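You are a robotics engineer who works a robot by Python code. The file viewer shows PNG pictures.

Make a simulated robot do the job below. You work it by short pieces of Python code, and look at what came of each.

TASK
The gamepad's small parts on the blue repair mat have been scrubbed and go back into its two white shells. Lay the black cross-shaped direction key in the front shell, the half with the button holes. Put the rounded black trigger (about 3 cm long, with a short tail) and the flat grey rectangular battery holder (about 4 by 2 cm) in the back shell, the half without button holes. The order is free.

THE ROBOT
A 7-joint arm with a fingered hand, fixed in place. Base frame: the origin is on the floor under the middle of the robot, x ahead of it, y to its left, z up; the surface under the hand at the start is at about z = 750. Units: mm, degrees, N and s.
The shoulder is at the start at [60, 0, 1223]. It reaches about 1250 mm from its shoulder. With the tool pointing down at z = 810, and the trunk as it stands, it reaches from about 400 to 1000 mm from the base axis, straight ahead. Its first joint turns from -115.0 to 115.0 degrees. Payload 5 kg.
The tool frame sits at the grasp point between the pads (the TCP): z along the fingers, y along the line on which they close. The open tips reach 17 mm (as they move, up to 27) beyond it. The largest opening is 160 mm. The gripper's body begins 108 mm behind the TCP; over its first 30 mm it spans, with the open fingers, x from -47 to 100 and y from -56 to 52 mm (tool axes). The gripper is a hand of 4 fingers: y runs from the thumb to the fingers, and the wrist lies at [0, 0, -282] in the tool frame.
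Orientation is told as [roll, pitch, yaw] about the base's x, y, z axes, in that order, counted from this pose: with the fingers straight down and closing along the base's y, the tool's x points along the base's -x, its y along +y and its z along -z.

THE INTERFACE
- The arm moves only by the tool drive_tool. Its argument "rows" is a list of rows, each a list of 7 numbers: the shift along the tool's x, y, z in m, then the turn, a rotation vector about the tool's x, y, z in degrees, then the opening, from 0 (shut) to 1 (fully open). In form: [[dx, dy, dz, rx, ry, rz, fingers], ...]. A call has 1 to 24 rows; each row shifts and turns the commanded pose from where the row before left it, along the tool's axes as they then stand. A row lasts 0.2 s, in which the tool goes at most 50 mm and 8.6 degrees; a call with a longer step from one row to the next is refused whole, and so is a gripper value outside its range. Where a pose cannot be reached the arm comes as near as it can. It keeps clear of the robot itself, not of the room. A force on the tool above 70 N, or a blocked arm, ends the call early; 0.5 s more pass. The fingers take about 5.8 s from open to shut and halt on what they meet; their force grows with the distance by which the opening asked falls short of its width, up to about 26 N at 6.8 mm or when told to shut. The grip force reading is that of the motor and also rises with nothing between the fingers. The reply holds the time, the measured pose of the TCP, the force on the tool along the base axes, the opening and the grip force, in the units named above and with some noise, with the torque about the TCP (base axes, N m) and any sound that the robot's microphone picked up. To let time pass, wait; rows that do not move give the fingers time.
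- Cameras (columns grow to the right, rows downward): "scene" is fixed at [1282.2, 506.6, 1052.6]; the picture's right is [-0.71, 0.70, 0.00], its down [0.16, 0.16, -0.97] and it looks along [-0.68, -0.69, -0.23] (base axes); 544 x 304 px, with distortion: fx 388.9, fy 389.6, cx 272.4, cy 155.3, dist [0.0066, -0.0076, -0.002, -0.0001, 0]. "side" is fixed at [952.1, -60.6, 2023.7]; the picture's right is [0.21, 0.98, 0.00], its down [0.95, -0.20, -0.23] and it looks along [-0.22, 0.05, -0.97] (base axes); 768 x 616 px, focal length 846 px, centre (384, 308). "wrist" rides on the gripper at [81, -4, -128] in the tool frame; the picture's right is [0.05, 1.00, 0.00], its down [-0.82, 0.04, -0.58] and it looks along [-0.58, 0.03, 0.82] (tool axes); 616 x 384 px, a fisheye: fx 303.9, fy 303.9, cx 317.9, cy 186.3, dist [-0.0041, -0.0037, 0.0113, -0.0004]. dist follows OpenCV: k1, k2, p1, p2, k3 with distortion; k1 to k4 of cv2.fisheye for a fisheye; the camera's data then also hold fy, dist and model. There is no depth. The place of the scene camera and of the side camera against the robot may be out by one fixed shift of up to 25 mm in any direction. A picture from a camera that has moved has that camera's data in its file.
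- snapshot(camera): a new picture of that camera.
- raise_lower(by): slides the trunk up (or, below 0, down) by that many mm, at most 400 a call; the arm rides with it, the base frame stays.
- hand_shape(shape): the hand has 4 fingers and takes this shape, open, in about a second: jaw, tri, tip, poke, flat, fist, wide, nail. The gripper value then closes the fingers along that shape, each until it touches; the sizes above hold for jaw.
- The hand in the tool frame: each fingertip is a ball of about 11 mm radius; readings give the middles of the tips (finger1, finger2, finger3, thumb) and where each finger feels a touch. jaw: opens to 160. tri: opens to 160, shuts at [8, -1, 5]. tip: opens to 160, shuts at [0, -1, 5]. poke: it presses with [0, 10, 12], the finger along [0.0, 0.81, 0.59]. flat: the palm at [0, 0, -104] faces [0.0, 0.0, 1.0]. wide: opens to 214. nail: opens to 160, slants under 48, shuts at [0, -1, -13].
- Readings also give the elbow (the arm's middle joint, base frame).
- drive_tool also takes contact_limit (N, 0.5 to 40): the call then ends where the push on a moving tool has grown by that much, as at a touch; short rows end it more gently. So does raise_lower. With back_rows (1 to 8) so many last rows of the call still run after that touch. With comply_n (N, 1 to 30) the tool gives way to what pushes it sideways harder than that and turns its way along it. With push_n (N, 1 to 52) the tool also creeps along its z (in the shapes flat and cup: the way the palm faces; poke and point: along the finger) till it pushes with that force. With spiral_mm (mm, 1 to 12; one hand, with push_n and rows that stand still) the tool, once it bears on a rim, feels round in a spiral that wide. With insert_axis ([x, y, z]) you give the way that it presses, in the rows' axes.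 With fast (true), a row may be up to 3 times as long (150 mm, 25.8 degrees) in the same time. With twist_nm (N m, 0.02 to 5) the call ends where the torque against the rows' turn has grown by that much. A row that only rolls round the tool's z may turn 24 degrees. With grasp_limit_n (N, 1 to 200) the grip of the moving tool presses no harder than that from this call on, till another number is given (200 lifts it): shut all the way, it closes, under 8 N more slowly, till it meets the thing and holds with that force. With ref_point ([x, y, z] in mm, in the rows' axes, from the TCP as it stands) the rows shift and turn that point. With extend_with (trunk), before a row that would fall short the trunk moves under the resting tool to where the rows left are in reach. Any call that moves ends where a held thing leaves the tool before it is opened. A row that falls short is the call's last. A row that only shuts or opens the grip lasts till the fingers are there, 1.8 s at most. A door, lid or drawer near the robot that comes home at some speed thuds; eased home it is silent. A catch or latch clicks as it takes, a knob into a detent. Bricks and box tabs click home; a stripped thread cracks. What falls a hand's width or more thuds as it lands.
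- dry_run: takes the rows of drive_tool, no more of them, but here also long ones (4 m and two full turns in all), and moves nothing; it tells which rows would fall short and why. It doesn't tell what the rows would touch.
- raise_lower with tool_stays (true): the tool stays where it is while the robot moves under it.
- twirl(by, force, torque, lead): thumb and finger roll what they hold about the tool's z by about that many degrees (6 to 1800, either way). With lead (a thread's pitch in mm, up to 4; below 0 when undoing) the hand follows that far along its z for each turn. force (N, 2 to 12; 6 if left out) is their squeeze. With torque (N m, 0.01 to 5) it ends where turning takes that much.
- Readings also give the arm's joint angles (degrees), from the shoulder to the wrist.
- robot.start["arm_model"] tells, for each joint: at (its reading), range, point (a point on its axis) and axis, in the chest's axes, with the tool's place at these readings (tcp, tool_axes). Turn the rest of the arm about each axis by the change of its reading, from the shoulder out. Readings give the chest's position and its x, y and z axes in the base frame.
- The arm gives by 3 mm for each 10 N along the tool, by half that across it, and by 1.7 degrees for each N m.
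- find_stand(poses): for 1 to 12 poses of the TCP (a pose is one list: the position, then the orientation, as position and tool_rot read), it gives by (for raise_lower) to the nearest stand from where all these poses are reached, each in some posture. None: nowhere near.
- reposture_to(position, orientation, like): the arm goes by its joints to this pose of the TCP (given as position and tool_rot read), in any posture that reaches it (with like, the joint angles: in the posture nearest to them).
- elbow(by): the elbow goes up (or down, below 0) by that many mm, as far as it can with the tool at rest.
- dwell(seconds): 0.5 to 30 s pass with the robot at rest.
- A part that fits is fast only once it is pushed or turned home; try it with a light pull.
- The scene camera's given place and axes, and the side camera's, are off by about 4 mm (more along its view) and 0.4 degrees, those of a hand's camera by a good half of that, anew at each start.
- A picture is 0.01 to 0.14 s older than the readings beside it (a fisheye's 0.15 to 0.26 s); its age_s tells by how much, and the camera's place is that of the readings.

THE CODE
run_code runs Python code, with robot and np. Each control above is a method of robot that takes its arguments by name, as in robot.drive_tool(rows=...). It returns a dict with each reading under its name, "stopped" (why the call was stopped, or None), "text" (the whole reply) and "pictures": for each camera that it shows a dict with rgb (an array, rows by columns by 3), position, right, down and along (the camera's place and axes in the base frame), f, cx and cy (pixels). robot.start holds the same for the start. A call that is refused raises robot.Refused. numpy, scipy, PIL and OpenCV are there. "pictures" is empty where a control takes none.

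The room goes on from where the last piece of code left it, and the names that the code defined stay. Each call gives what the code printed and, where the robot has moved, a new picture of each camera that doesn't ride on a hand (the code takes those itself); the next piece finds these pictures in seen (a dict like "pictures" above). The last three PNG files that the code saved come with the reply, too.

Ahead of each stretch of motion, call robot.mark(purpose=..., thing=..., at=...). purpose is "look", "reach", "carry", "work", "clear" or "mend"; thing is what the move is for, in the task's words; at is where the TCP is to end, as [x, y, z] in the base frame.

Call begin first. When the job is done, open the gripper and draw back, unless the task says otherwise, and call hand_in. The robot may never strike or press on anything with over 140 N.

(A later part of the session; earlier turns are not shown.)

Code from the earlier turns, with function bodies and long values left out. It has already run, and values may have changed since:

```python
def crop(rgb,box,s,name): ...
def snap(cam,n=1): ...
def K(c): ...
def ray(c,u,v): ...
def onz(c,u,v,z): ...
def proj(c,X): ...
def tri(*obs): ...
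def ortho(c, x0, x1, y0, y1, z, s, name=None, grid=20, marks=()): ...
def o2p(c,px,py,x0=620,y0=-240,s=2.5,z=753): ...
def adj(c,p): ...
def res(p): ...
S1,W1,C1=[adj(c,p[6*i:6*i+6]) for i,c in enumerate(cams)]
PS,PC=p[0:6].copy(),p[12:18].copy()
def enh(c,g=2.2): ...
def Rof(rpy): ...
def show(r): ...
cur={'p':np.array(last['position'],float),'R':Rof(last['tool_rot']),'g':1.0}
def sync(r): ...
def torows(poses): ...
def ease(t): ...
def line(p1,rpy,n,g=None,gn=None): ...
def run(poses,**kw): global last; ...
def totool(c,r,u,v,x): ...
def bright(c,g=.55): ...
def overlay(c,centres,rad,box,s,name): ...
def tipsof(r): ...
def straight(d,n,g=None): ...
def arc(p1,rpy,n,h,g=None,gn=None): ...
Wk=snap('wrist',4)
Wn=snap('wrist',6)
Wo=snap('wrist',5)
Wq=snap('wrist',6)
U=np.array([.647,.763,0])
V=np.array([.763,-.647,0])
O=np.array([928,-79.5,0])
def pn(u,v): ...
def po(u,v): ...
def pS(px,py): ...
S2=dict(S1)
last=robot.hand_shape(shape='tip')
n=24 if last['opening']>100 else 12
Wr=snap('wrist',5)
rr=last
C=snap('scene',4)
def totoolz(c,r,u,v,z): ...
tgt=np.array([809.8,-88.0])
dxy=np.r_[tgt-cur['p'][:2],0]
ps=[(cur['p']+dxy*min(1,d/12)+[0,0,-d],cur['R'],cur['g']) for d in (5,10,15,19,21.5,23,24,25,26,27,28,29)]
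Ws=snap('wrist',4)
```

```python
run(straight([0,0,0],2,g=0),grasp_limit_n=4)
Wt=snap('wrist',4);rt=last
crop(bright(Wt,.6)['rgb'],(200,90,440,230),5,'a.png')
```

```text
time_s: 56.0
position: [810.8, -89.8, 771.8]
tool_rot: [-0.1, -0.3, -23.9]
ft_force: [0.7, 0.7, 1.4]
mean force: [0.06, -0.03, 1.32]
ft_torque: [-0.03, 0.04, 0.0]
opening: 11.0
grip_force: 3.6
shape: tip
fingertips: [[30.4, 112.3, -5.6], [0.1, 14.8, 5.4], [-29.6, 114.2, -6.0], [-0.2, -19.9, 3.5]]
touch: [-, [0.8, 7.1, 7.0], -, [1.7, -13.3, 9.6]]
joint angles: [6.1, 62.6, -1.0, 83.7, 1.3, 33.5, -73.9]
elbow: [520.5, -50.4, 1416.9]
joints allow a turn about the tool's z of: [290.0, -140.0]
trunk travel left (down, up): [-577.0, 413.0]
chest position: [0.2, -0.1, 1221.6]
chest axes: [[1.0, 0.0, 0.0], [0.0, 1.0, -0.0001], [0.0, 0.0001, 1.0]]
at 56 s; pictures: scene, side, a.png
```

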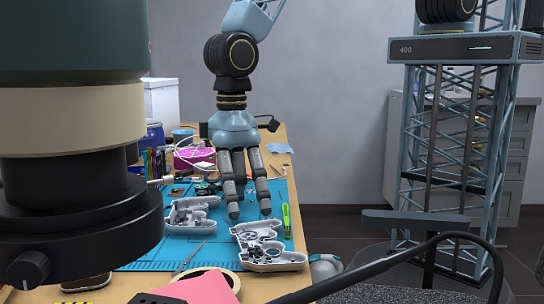

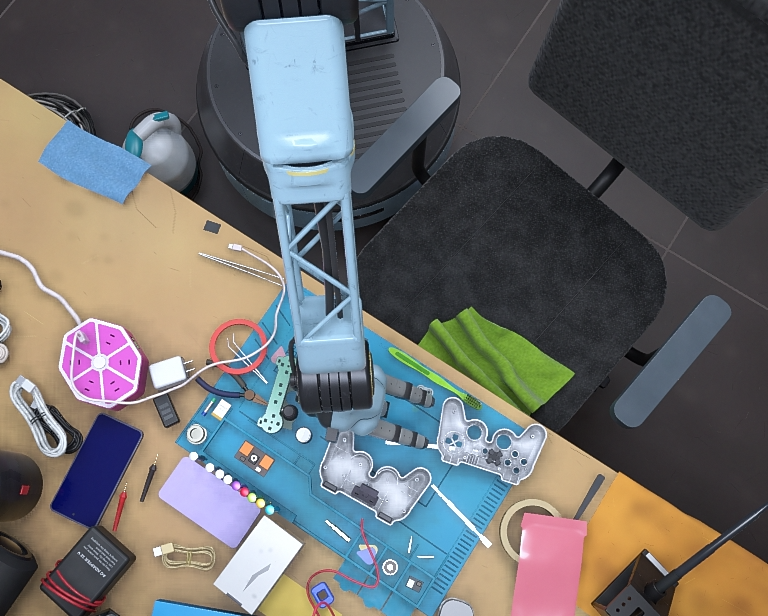

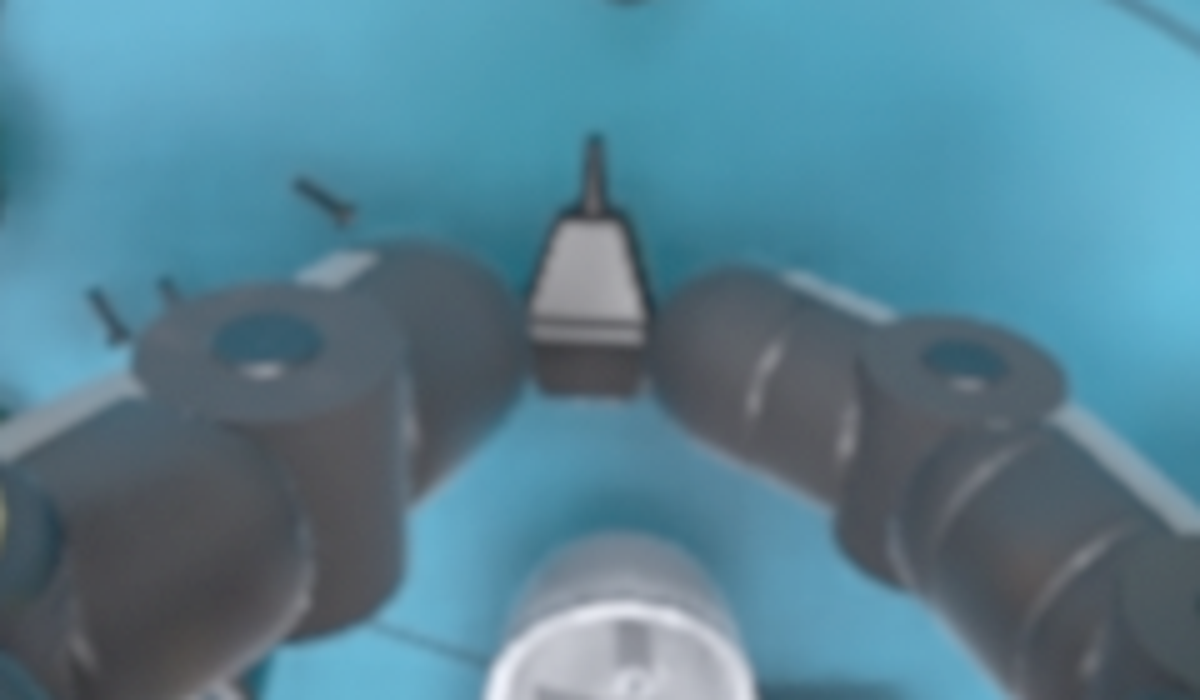

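```python
robot.mark(purpose='carry',thing='rounded black trigger',at=[900,-105,778])
ps=[(cur['p']+[0,0,d],cur['R'],0) for d in (3,9,17,25,33,40)]
run(ps)
Wu=snap('wrist',4);ru=last
crop(bright(Wu,.7)['rgb'],(200,90,440,230),5,'a.png')
# back shell map in its own axes, from the last full view
ortho(enh(Wq,1.1),835,945,-160,-55,760,10,'b.png',10,marks=[(*(O+u*U+v*V)[:2],r) for u,v,r in[(-59,-7,12.7),(-39,-7,7.5),(-22,-7,9.3),(-39,-26,1.5),(-39,2,1.5)]])
ortho(enh(Wq,1.1),835,945,-160,-55,772,10,'c.png',10,marks=[(*(O+u*U+v*V)[:2],r) for u,v,r in[(-59,-7,12.7),(-39,-7,7.5),(-22,-7,9.3),(-39,-26,1.5),(-39,2,1.5)]])
```

```text
time_s: 57.6
position: [808.9, -88.8, 811.5]
tool_rot: [0.0, -0.4, -23.8]
ft_force: [0.1, 0.3, 0.6]
ft_torque: [-0.01, 0.02, 0.0]
opening: 10.4
grip_force: 3.9
shape: tip
fingertips: [[29.8, 106.5, -1.1], [0.1, 14.8, 5.4], [-30.0, 110.8, -3.6], [-0.2, -19.9, 3.5]]
touch: [-, [0.8, 5.7, 7.2], -, [1.3, -9.9, 8.1]]
joint angles: [6.2, 58.8, -0.8, 85.4, 1.0, 35.4, -73.7]
elbow: [504.3, -51.9, 1444.7]
joints allow a turn about the tool's z of: [290.0, -140.0]
trunk travel left (down, up): [-577.0, 413.0]
chest position: [0.0, -0.2, 1221.6]
chest axes: [[1.0, 0.0, 0.0001], [0.0, 1.0, 0.0], [-0.0001, 0.0, 1.0]]
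at 58 s; pictures: scene, side, a.png, b.png, c.png
```

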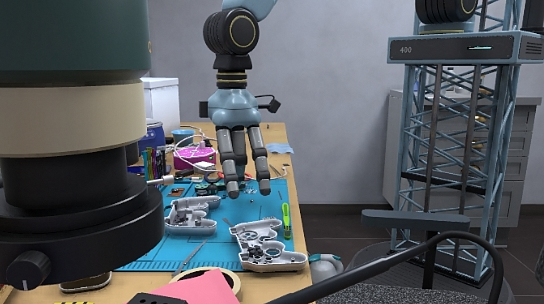

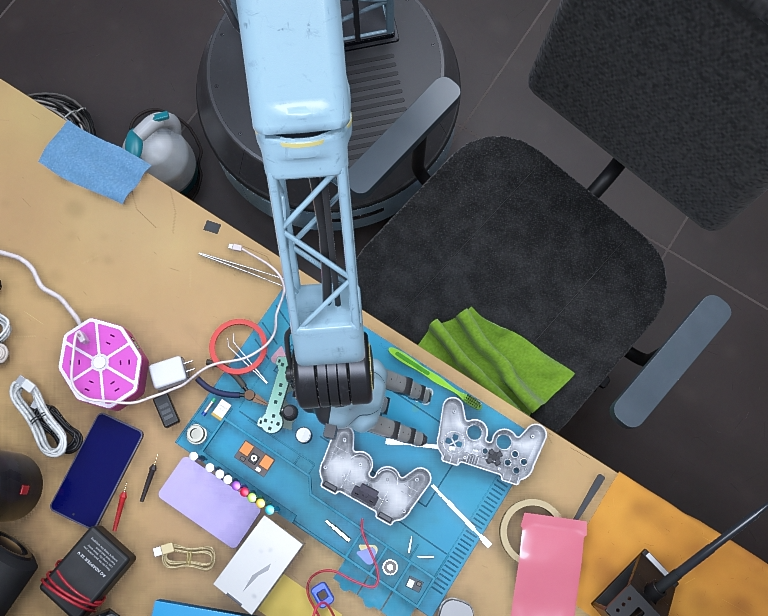

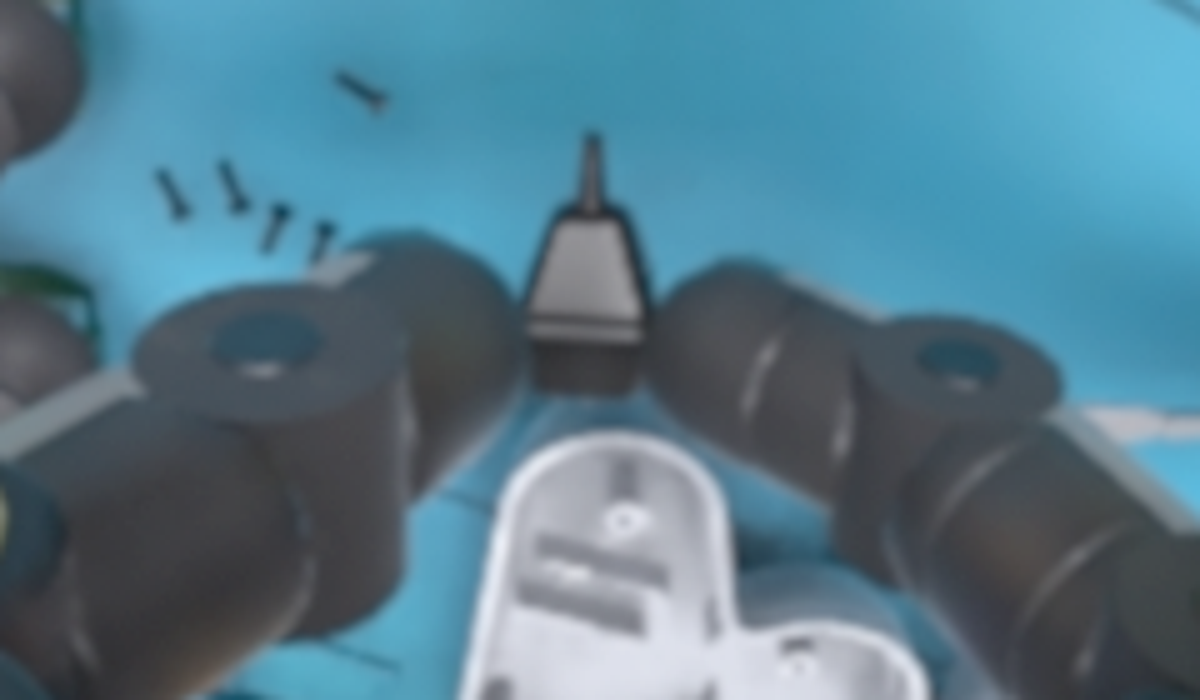

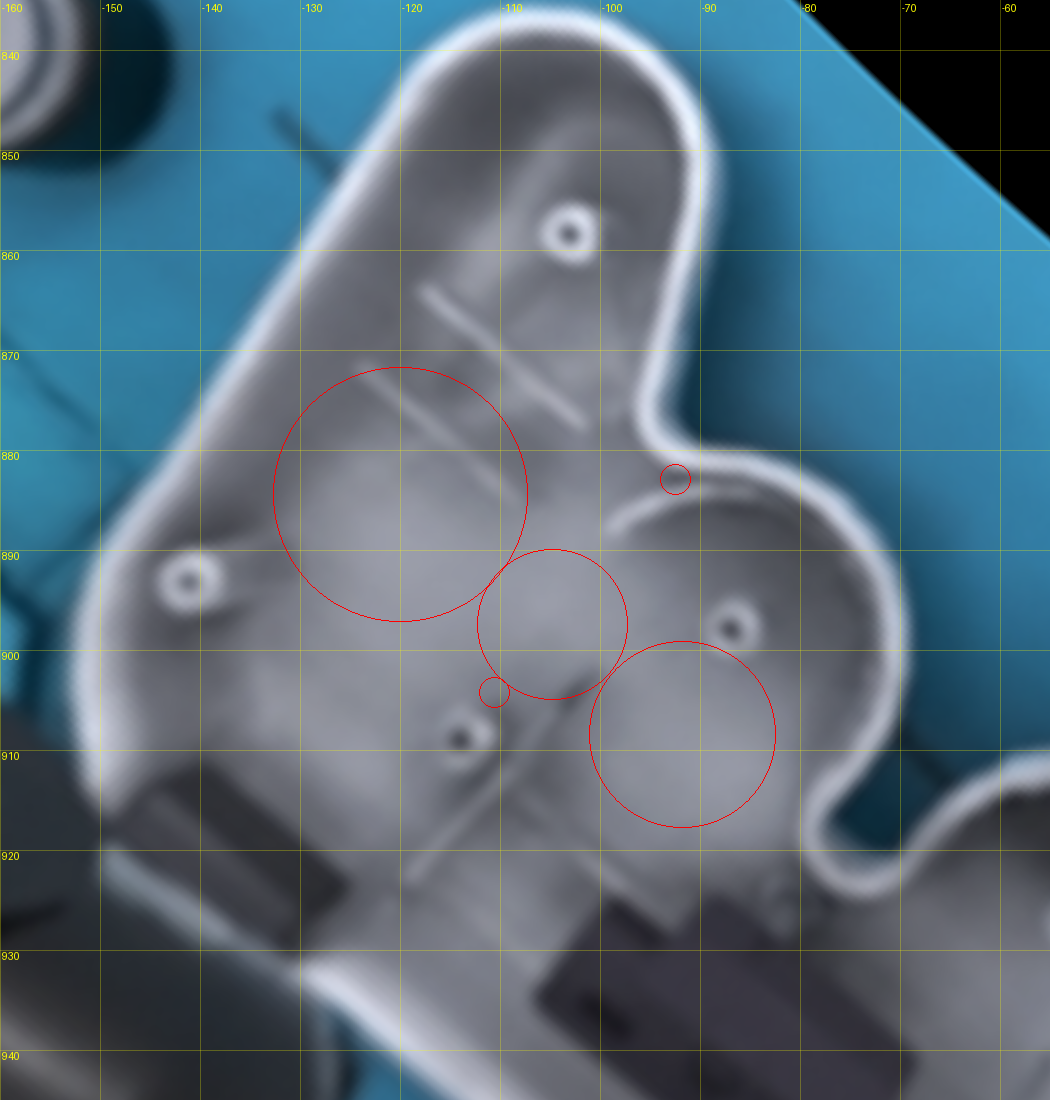

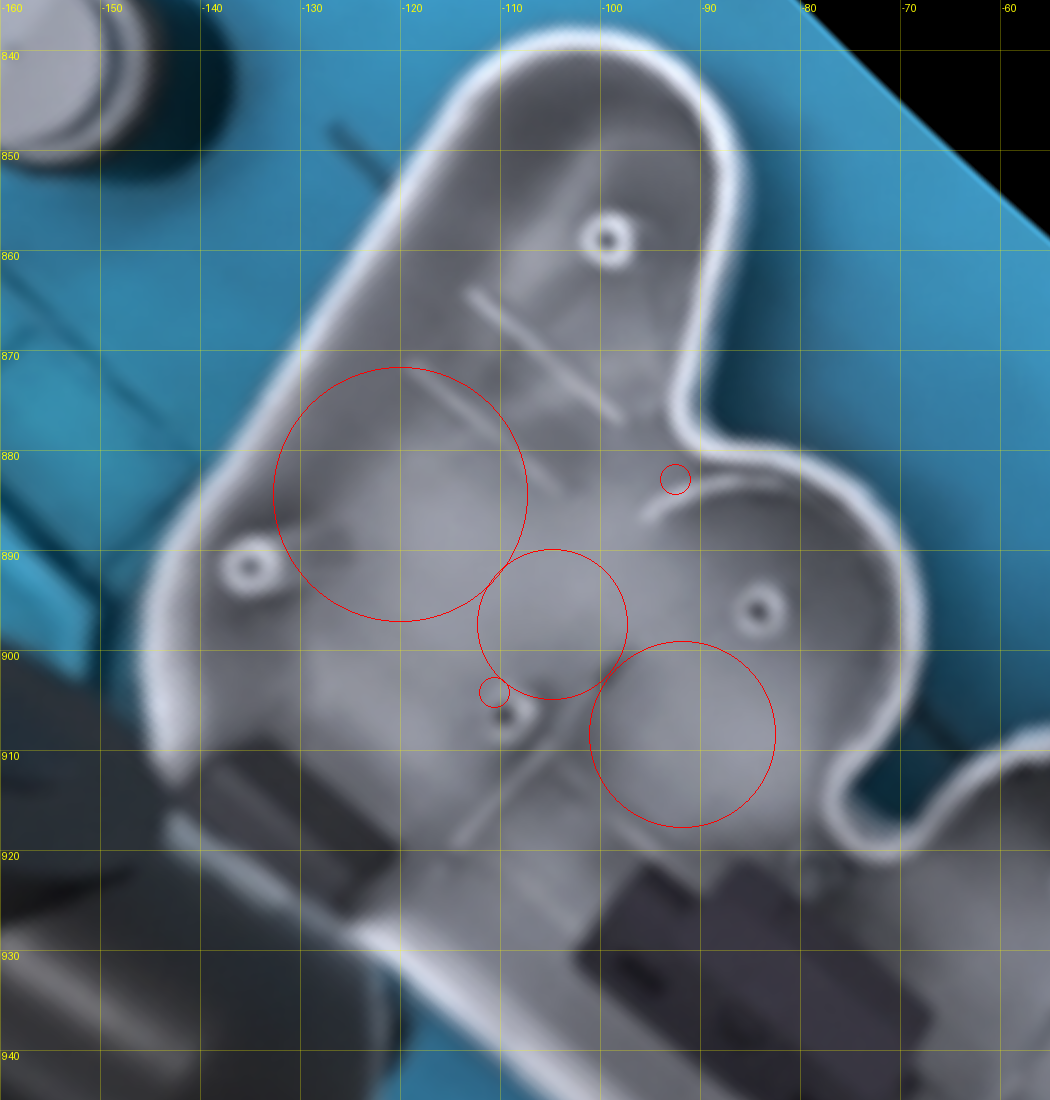

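```python
def fp(c,psi):
    a=np.radians(psi);ty=np.array([-np.sin(a),np.cos(a)]);tx=np.array([-np.cos(a),-np.sin(a)]);c=np.array(c)
    return [(*(c+x*tx+y*ty),r) for x,y,r in[(0,-20,12.7),(0,0,7.5),(0,16.8,9.3),(19.5,0,1),(15,0,1),(11,4,.7),(11,-4,.7),(-9.5,5.5,.7),(-9.5,-5.5,.7)]]
cT=(O+39.5*U-5*V)[:2];print(cT)
ortho(enh(Wq,1.1),900,1000,-95,15,759,10,'b.png',10,marks=fp(cT,-50))
ortho(enh(Wq,1.1),900,1000,-95,15,771,10,'c.png',10,marks=fp(cT,-50))
print('ridge',totoolz(Wu,ru,200+587/5-.5,90+330/5-.5,9),'tail',totoolz(Wu,ru,200+593/5-.5,90+133/5-.5,15),'head',totoolz(Wu,ru,200+585/5-.5,90+395/5-.5,11))
print('th dip',totool(Wu,ru,200+268/5-.5,90+340/5-.5,17),'f dip',totool(Wu,ru,200+960/5-.5,90+358/5-.5,14))
```

```text
[949.7415 -46.1265]
ridge [ 3.2 -0.4  9. ] tail [23.  -0.8 15. ] head [-6.  -0.1 11. ]
th dip [ 17.  -28.1 -19.3] f dip [ 14.   33.3 -11.8]
at 58 s; pictures: b.png, c.png
```

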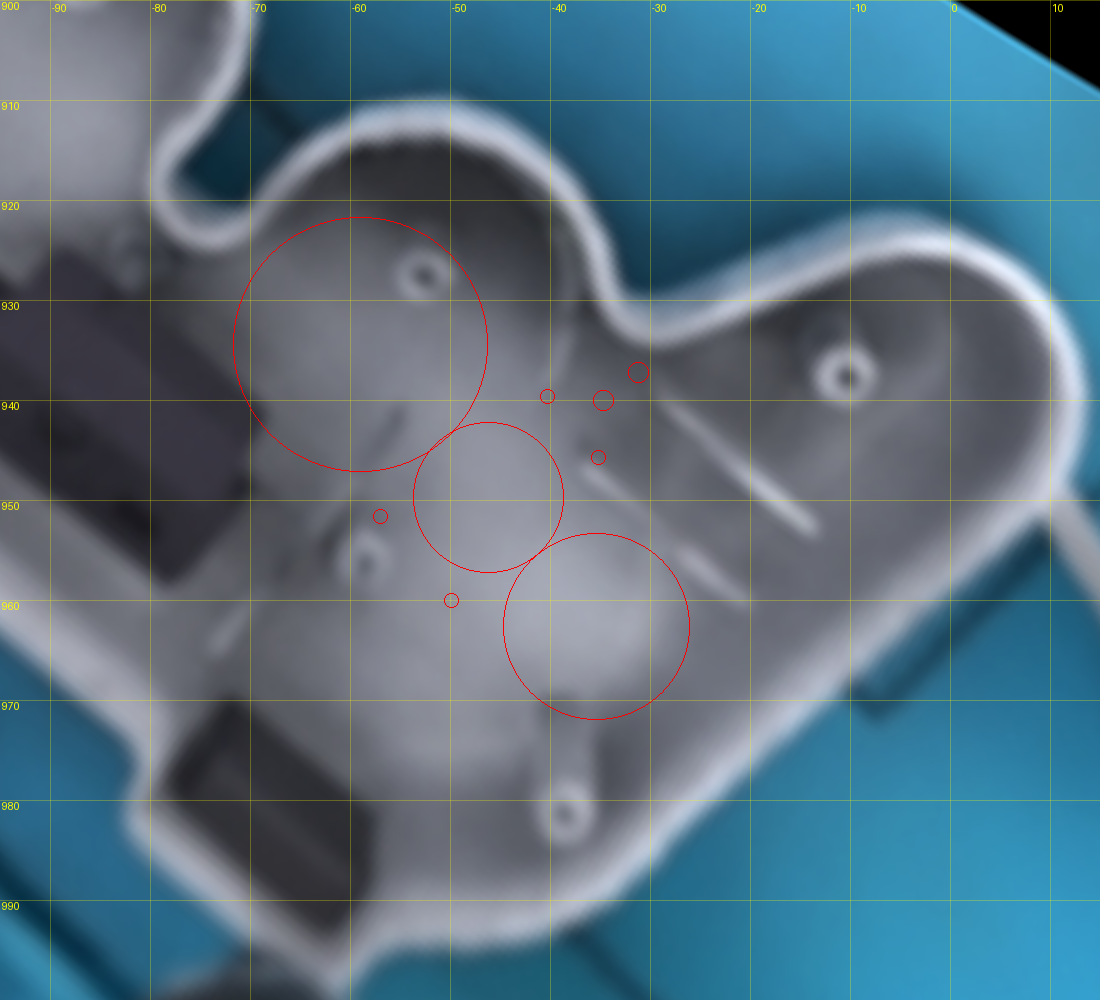

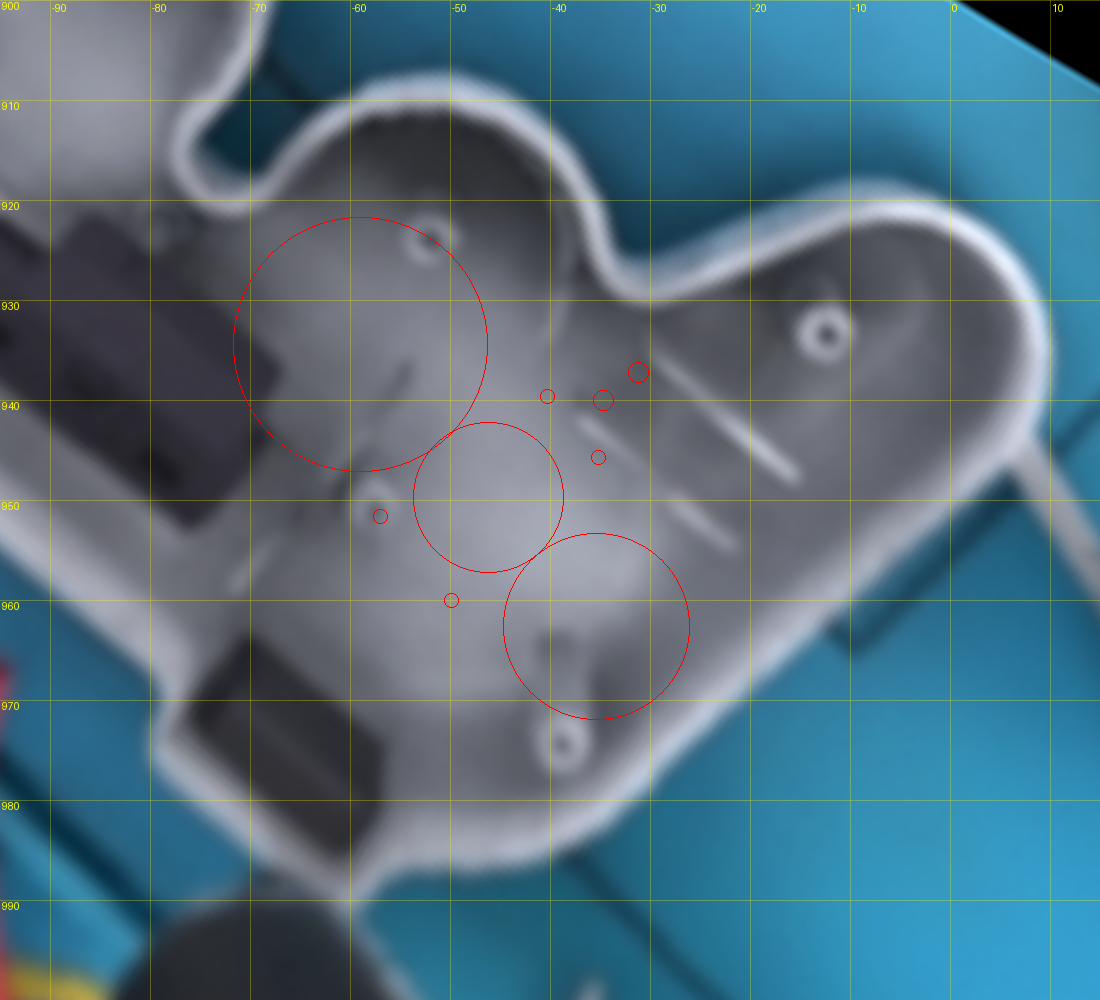

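```python
sync(last)
robot.mark(purpose='carry',thing='rounded black trigger',at=[951.8,-48.4,777])
run(arc([951.8,-48.4,797],[1,0,-47],13,14,g=0))
Wv=snap('wrist',5);rv=last
crop(enh(Wv,.8)['rgb'],(160,40,480,240),4,'a.png')
cT=(np.array(last['position'])+Rof(last['tool_rot'])@np.array([3.2,-.4,9]))[:2];print(cT)
ortho(enh(Wv,.9),900,1000,-95,15,759,10,'b.png',10,marks=fp(cT,last['tool_rot'][2]))
```

```text
time_s: 60.5
position: [952.2, -48.4, 796.3]
tool_rot: [0.8, 0.4, -46.8]
ft_force: [0.6, -1.3, 0.2]
ft_torque: [0.04, 0.0, 0.01]
opening: 11.5
grip_force: 4.3
shape: tip
fingertips: [[30.1, 105.3, 0.2], [0.1, 14.8, 5.4], [-29.9, 111.4, -3.8], [-0.4, -18.9, 4.1]]
touch: [-, [1.8, 7.2, 6.9], -, [1.2, -9.3, 6.9]]
joint angles: [1.3, 74.8, -5.1, 50.9, 7.1, 54.3, -49.9]
elbow: [555.8, -13.5, 1310.4]
joints allow a turn about the tool's z of: [240.0, -140.0]
trunk travel left (down, up): [-577.0, 413.0]
chest position: [0.5, -0.2, 1221.6]
chest axes: [[1.0, 0.0, -0.0003], [0.0, 1.0, 0.0], [0.0003, 0.0, 1.0]]
[949.76651203 -46.20930342]
at 61 s; pictures: scene, side, a.png, b.png
```

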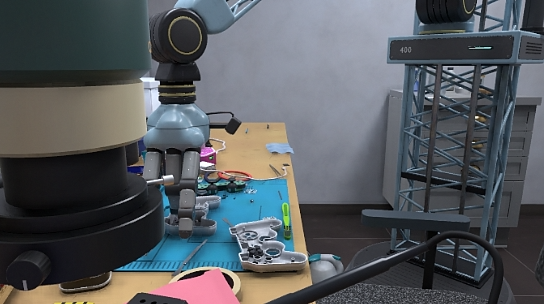

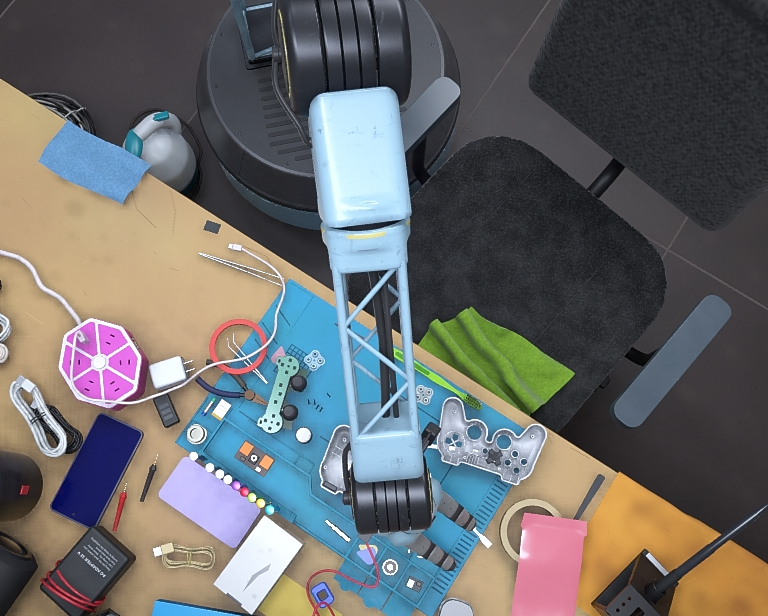

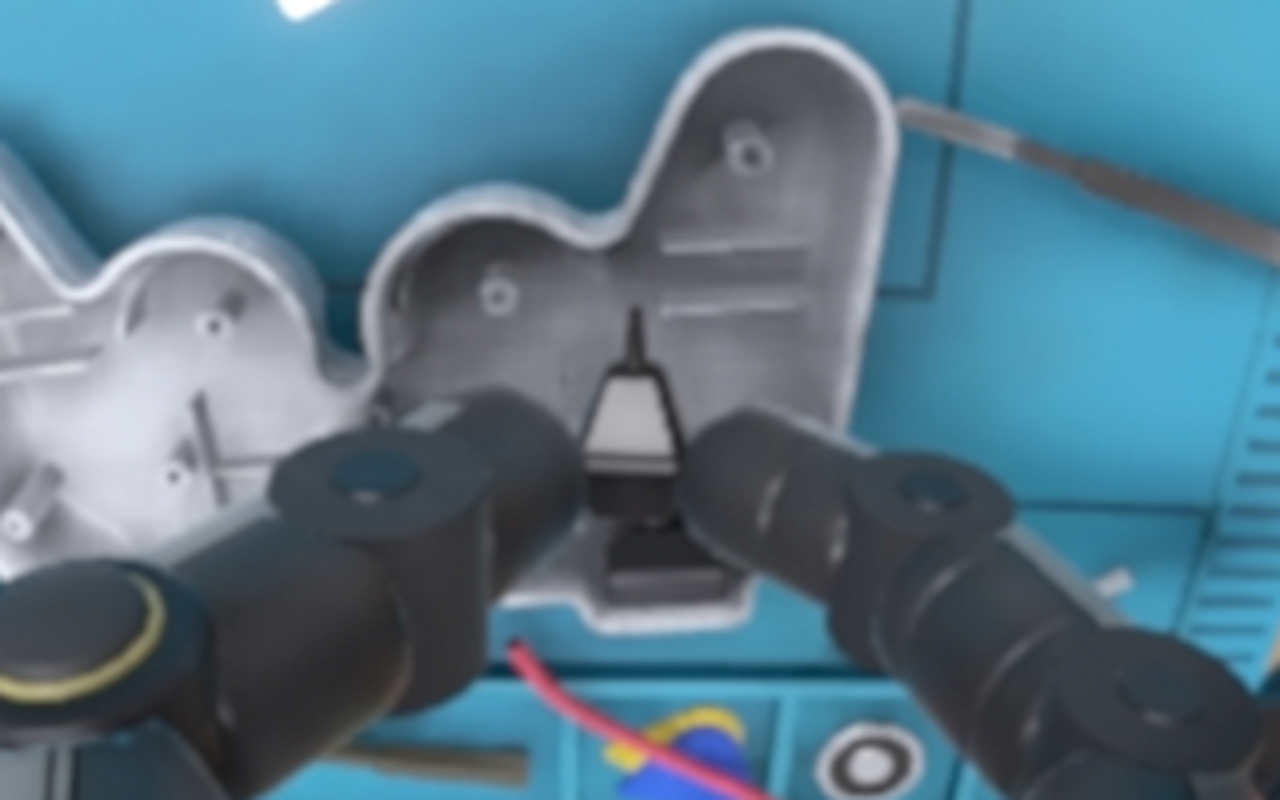

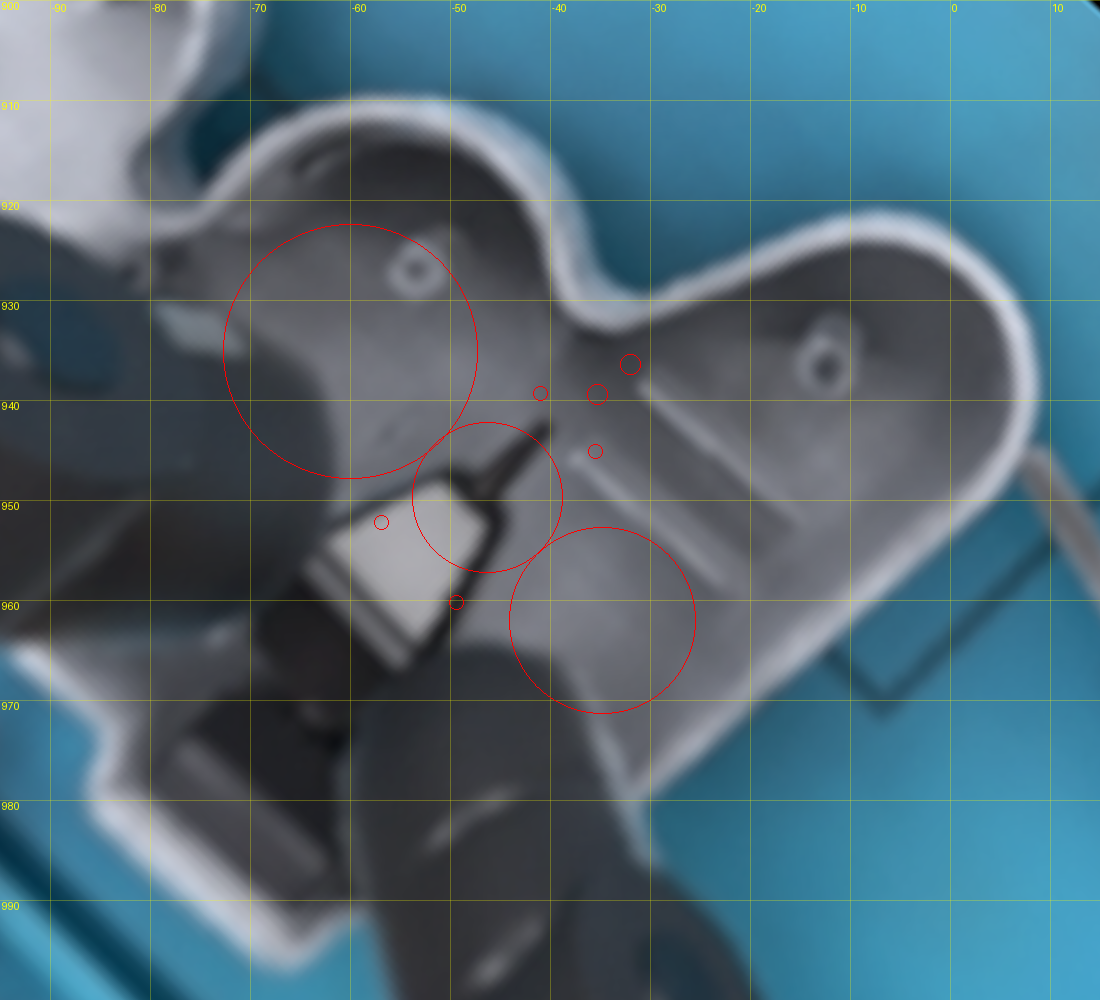

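```python
sync(last)
ps=[(cur['p']+np.array([-.8,-.8,0])*min(1,d/8)+[0,0,-d],cur['R'],0) for d in (4,8,11,13,15,16.5,18,19,20,21,22,23,24,25)]
run(ps,contact_limit=1.8)
Ww=snap('wrist',4);crop(enh(Ww,.75)['rgb'],(160,40,480,240),4,'a.png')
```

```text
time_s: 62.4
position: [952.2, -48.8, 782.5]
tool_rot: [0.7, 0.4, -47.3]
ft_force: [-1.3, 0.9, 0.3]
ft_torque: [0.02, -0.02, -0.02]
opening: 11.4
grip_force: 4.2
shape: tip
fingertips: [[30.1, 105.3, 0.2], [0.1, 14.8, 5.4], [-29.9, 111.4, -3.8], [-0.4, -18.9, 4.1]]
touch: [-, [0.5, 8.8, 6.7], -, [0.7, -8.9, 7.1]]
joint angles: [1.3, 76.0, -5.0, 50.4, 7.1, 53.6, -49.4]
elbow: [552.8, -13.3, 1302.2]
joints allow a turn about the tool's z of: [240.0, -140.0]
trunk travel left (down, up): [-577.0, 413.0]
chest position: [0.2, -0.1, 1221.6]
chest axes: [[1.0, 0.0, -0.0001], [0.0, 1.0, -0.0001], [0.0001, 0.0001, 1.0]]
stopped in row 7: the force on the tool changed by as much as was asked; the commanded pose now lies on the row's line, as far along as the tool got
at 62 s; pictures: scene, side, a.png
```

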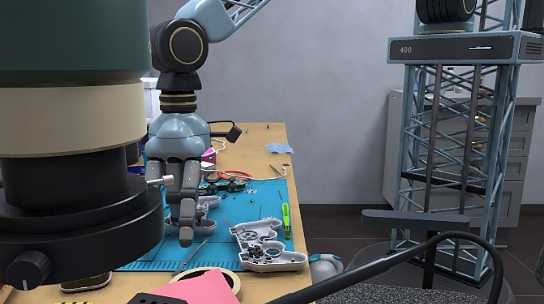

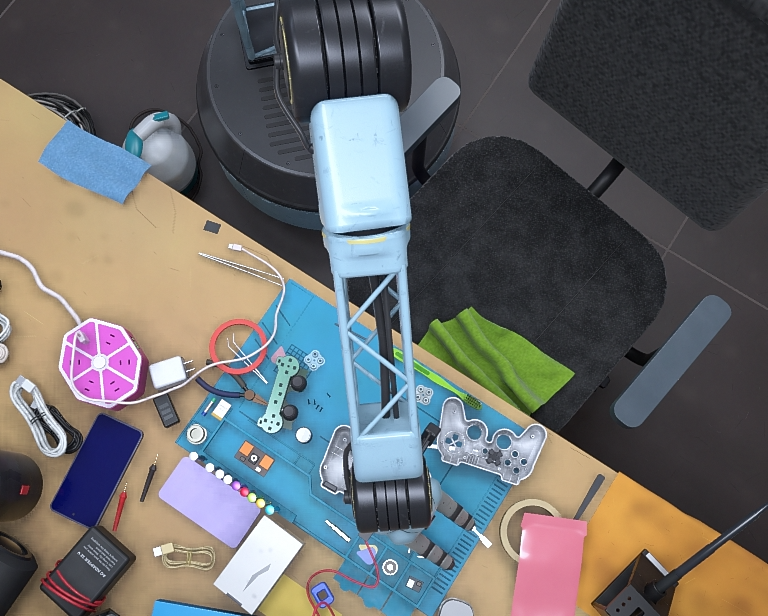

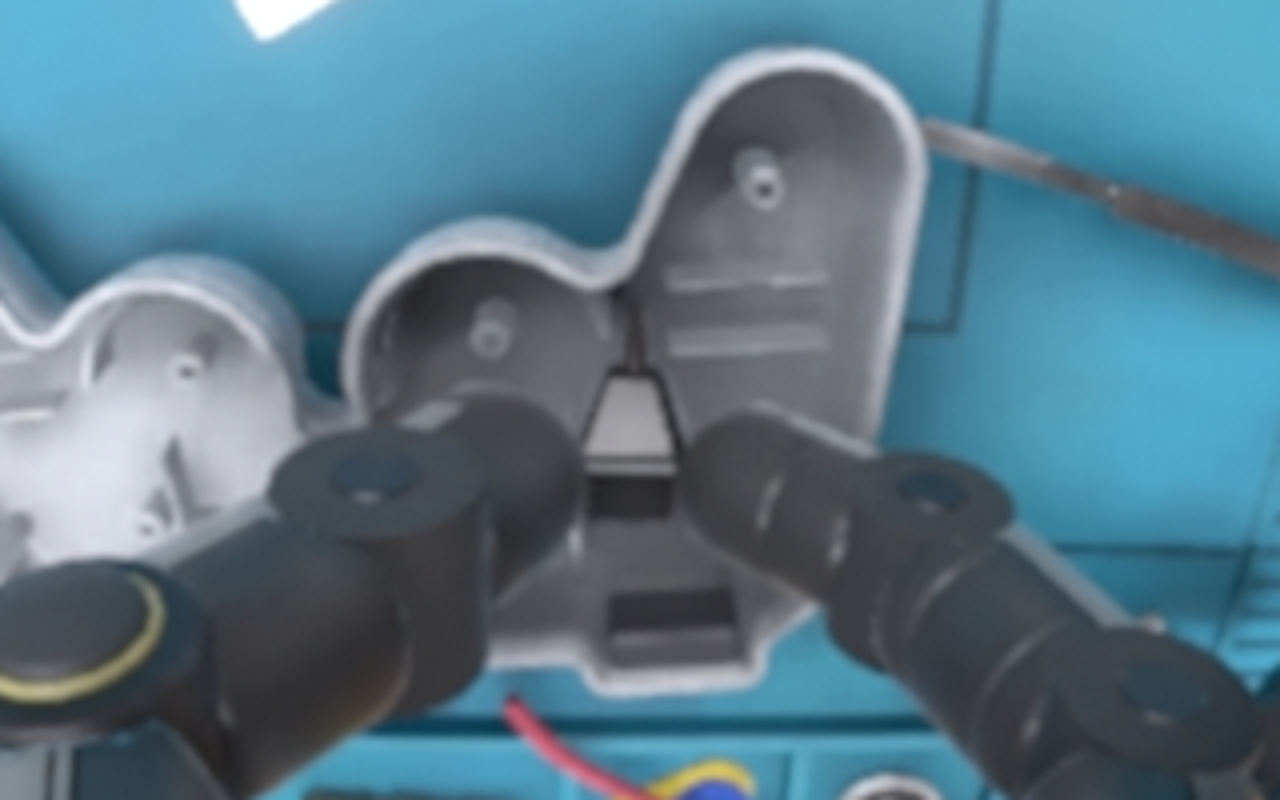

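```python
ps=[(cur['p']+np.array([-2.0,.2,0])+[0,0,-d],cur['R'],0) for d in (0.5,2,3.5,5,6,7,8,9,10)]
run(ps,contact_limit=2)
Ww=snap('wrist',4);crop(enh(Ww,.75)['rgb'],(160,40,480,240),4,'a.png')
```

```text
time_s: 63.6
position: [951.6, -48.3, 781.2]
tool_rot: [0.8, 0.3, -47.3]
ft_force: [0.3, -1.3, 2.5]
ft_torque: [-0.03, -0.02, 0.04]
opening: 11.8
grip_force: 4.5
shape: tip
fingertips: [[30.1, 105.3, 0.2], [0.1, 14.8, 5.4], [-29.9, 111.4, -3.8], [-0.4, -18.9, 4.1]]
touch: [-, [1.0, 8.9, 7.4], -, [1.0, -9.1, 7.4]]
joint angles: [1.3, 75.8, -5.0, 50.7, 7.1, 53.4, -49.4]
elbow: [555.1, -14.3, 1305.7]
joints allow a turn about the tool's z of: [240.0, -140.0]
trunk travel left (down, up): [-577.0, 413.0]
chest position: [0.2, -0.1, 1221.6]
chest axes: [[1.0, 0.0, -0.0001], [0.0, 1.0, -0.0001], [0.0001, 0.0001, 1.0]]
stopped in row 4: the force on the tool changed by as much as was asked; the commanded pose now lies on the row's line, as far along as the tool got
at 64 s; pictures: scene, side, a.png
```

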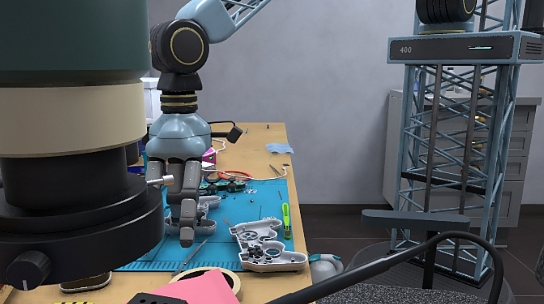

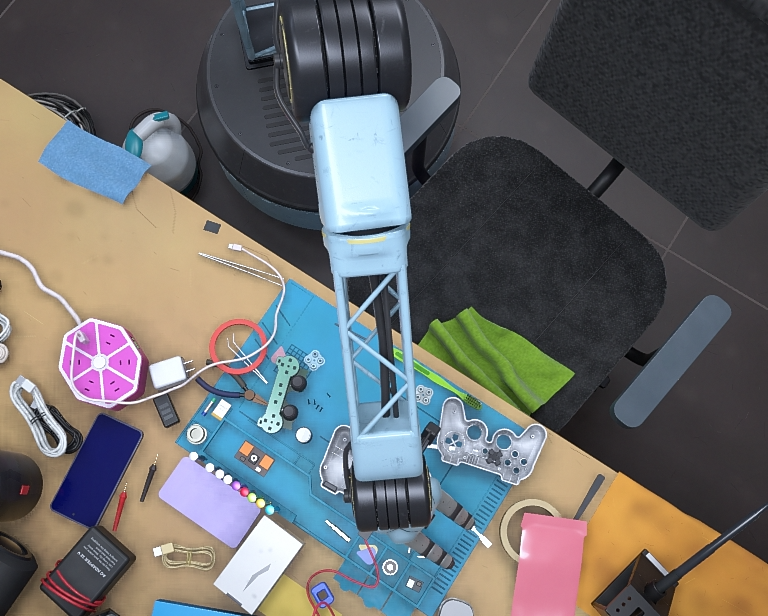

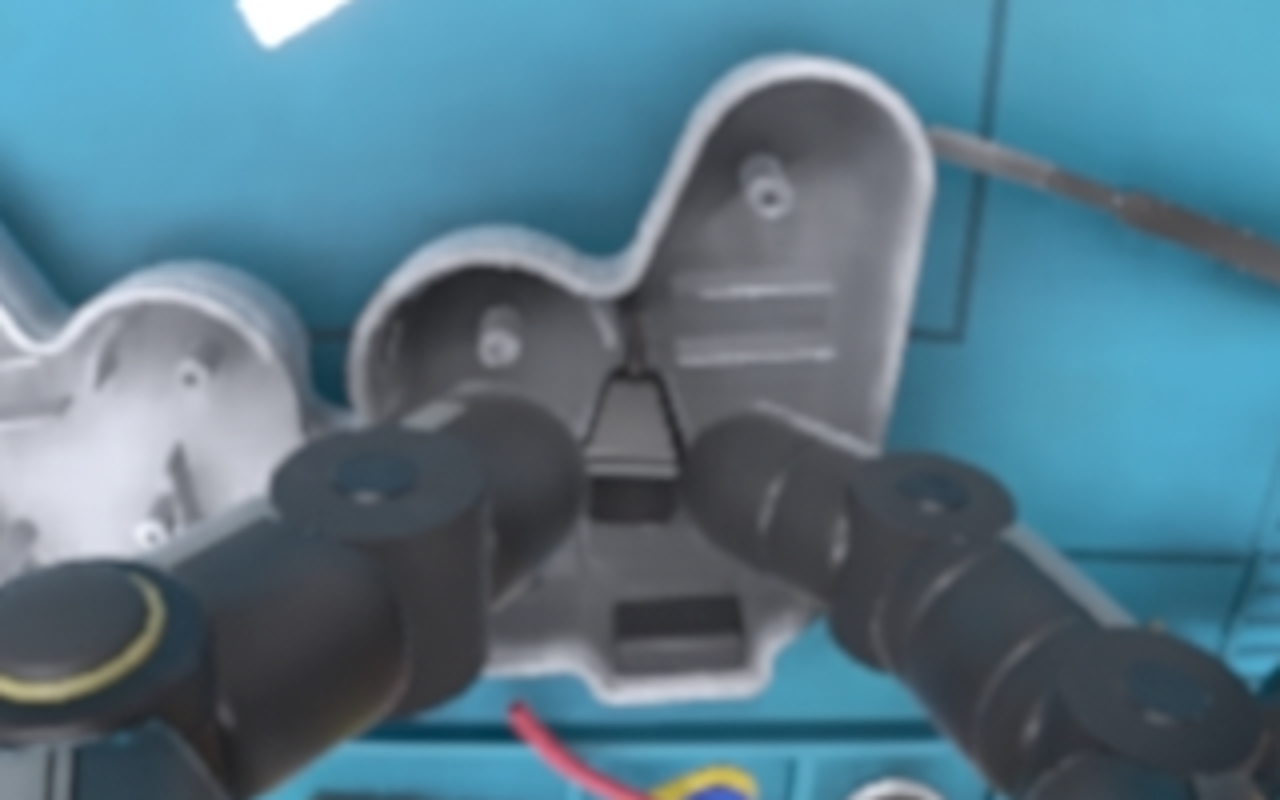

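```python
robot.mark(purpose='clear',thing='rounded black trigger',at=[951.6,-48.3,830])
p0=cur['p'].copy();Rr=cur['R'];q=p0+Rr@np.array([0,-1.0,-1.0])
run([(q,Rr,16/160),(q,Rr,21/160),(q,Rr,21/160),(q,Rr,21/160)])
Ww=snap('wrist',4);crop(enh(Ww,.75)['rgb'],(160,40,480,240),4,'a.png')
```

```text
time_s: 65.3
position: [950.5, -50.5, 782.8]
tool_rot: [0.8, 0.4, -47.2]
ft_force: [0.4, -0.4, 0.4]
mean force: [-0.28, -0.36, 0.96]
ft_torque: [-0.01, -0.02, -0.02]
opening: 21.9
grip_force: 0.1
shape: tip
fingertips: [[30.1, 105.3, 0.2], [0.3, 19.9, 6.7], [-29.6, 106.6, -0.3], [0.6, -21.7, 2.4]]
touch: [-, [0.2, 32.9, 8.9], -, [5.7, -32.4, 7.8]]
joint angles: [1.4, 75.6, -5.0, 51.1, 7.1, 53.2, -49.5]
elbow: [552.0, -12.3, 1305.4]
joints allow a turn about the tool's z of: [240.0, -140.0]
trunk travel left (down, up): [-577.0, 413.0]
chest position: [0.2, -0.2, 1221.6]
chest axes: [[1.0, 0.0, -0.0001], [0.0, 1.0, 0.0], [0.0001, 0.0, 1.0]]
at 65 s; pictures: scene, side, a.png
```

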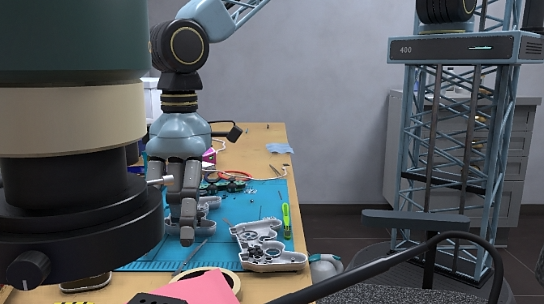

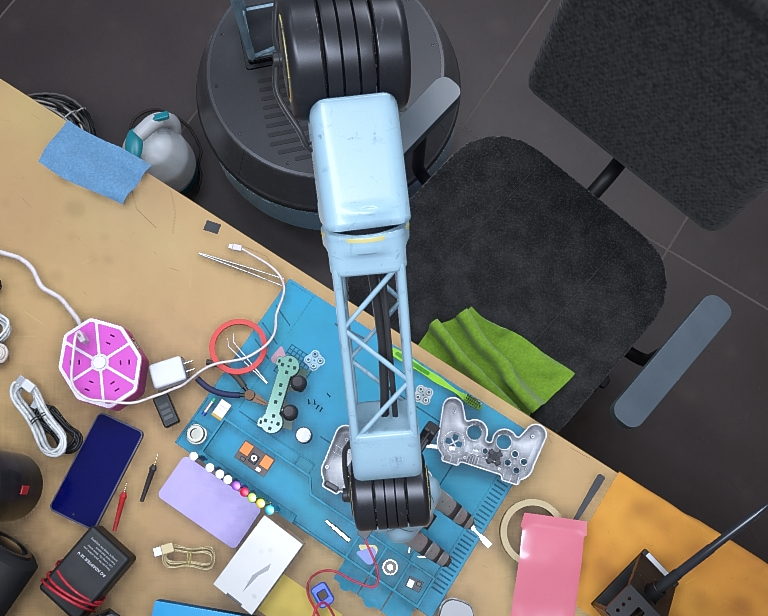

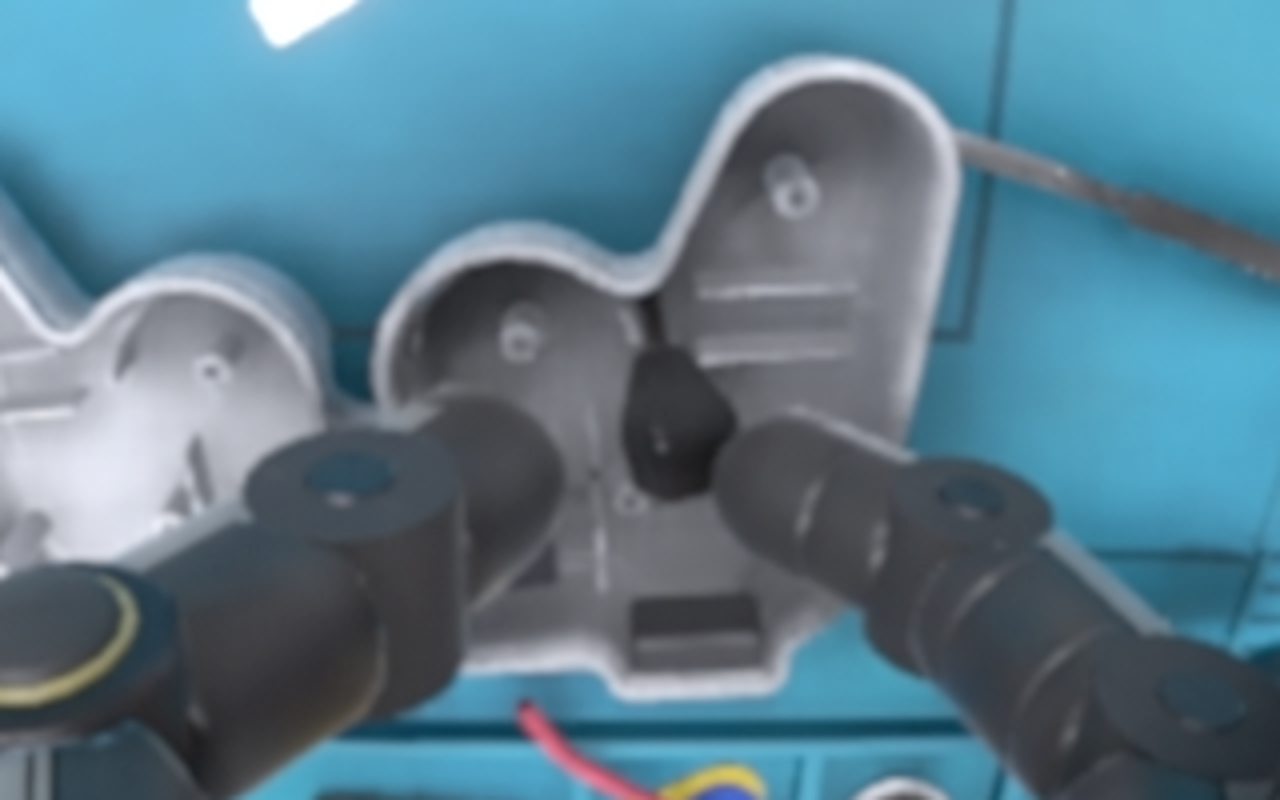

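```python
sync(last)
run([(cur['p']+[0,0,d],cur['R'],17.5/160) for d in (1,3,7,13,20,26)])
Wx=snap('wrist',5);crop(enh(Wx,.75)['rgb'],(130,30,480,240),3.6,'a.png')
```

```text
time_s: 66.2
position: [951.2, -50.3, 789.1]
tool_rot: [0.9, 0.2, -47.3]
ft_force: [0.1, -0.3, 0.2]
ft_torque: [-0.03, 0.0, -0.01]
opening: 17.8
grip_force: 0.0
shape: tip
fingertips: [[29.7, 121.8, -13.6], [-0.5, 18.0, 7.1], [-30.1, 123.1, -12.7], [-1.0, -21.6, 4.1]]
joint angles: [1.4, 75.0, -5.0, 51.5, 7.0, 53.3, -49.5]
elbow: [550.4, -17.6, 1310.4]
joints allow a turn about the tool's z of: [240.0, -140.0]
trunk travel left (down, up): [-577.0, 413.0]
chest position: [0.2, -0.2, 1221.6]
chest axes: [[1.0, 0.0001, 0.0], [-0.0001, 1.0, 0.0], [0.0, 0.0, 1.0]]
stopped in row 3: the held thing left the tool; the commanded pose is now the measured one
at 66 s; pictures: scene, side, a.png
```

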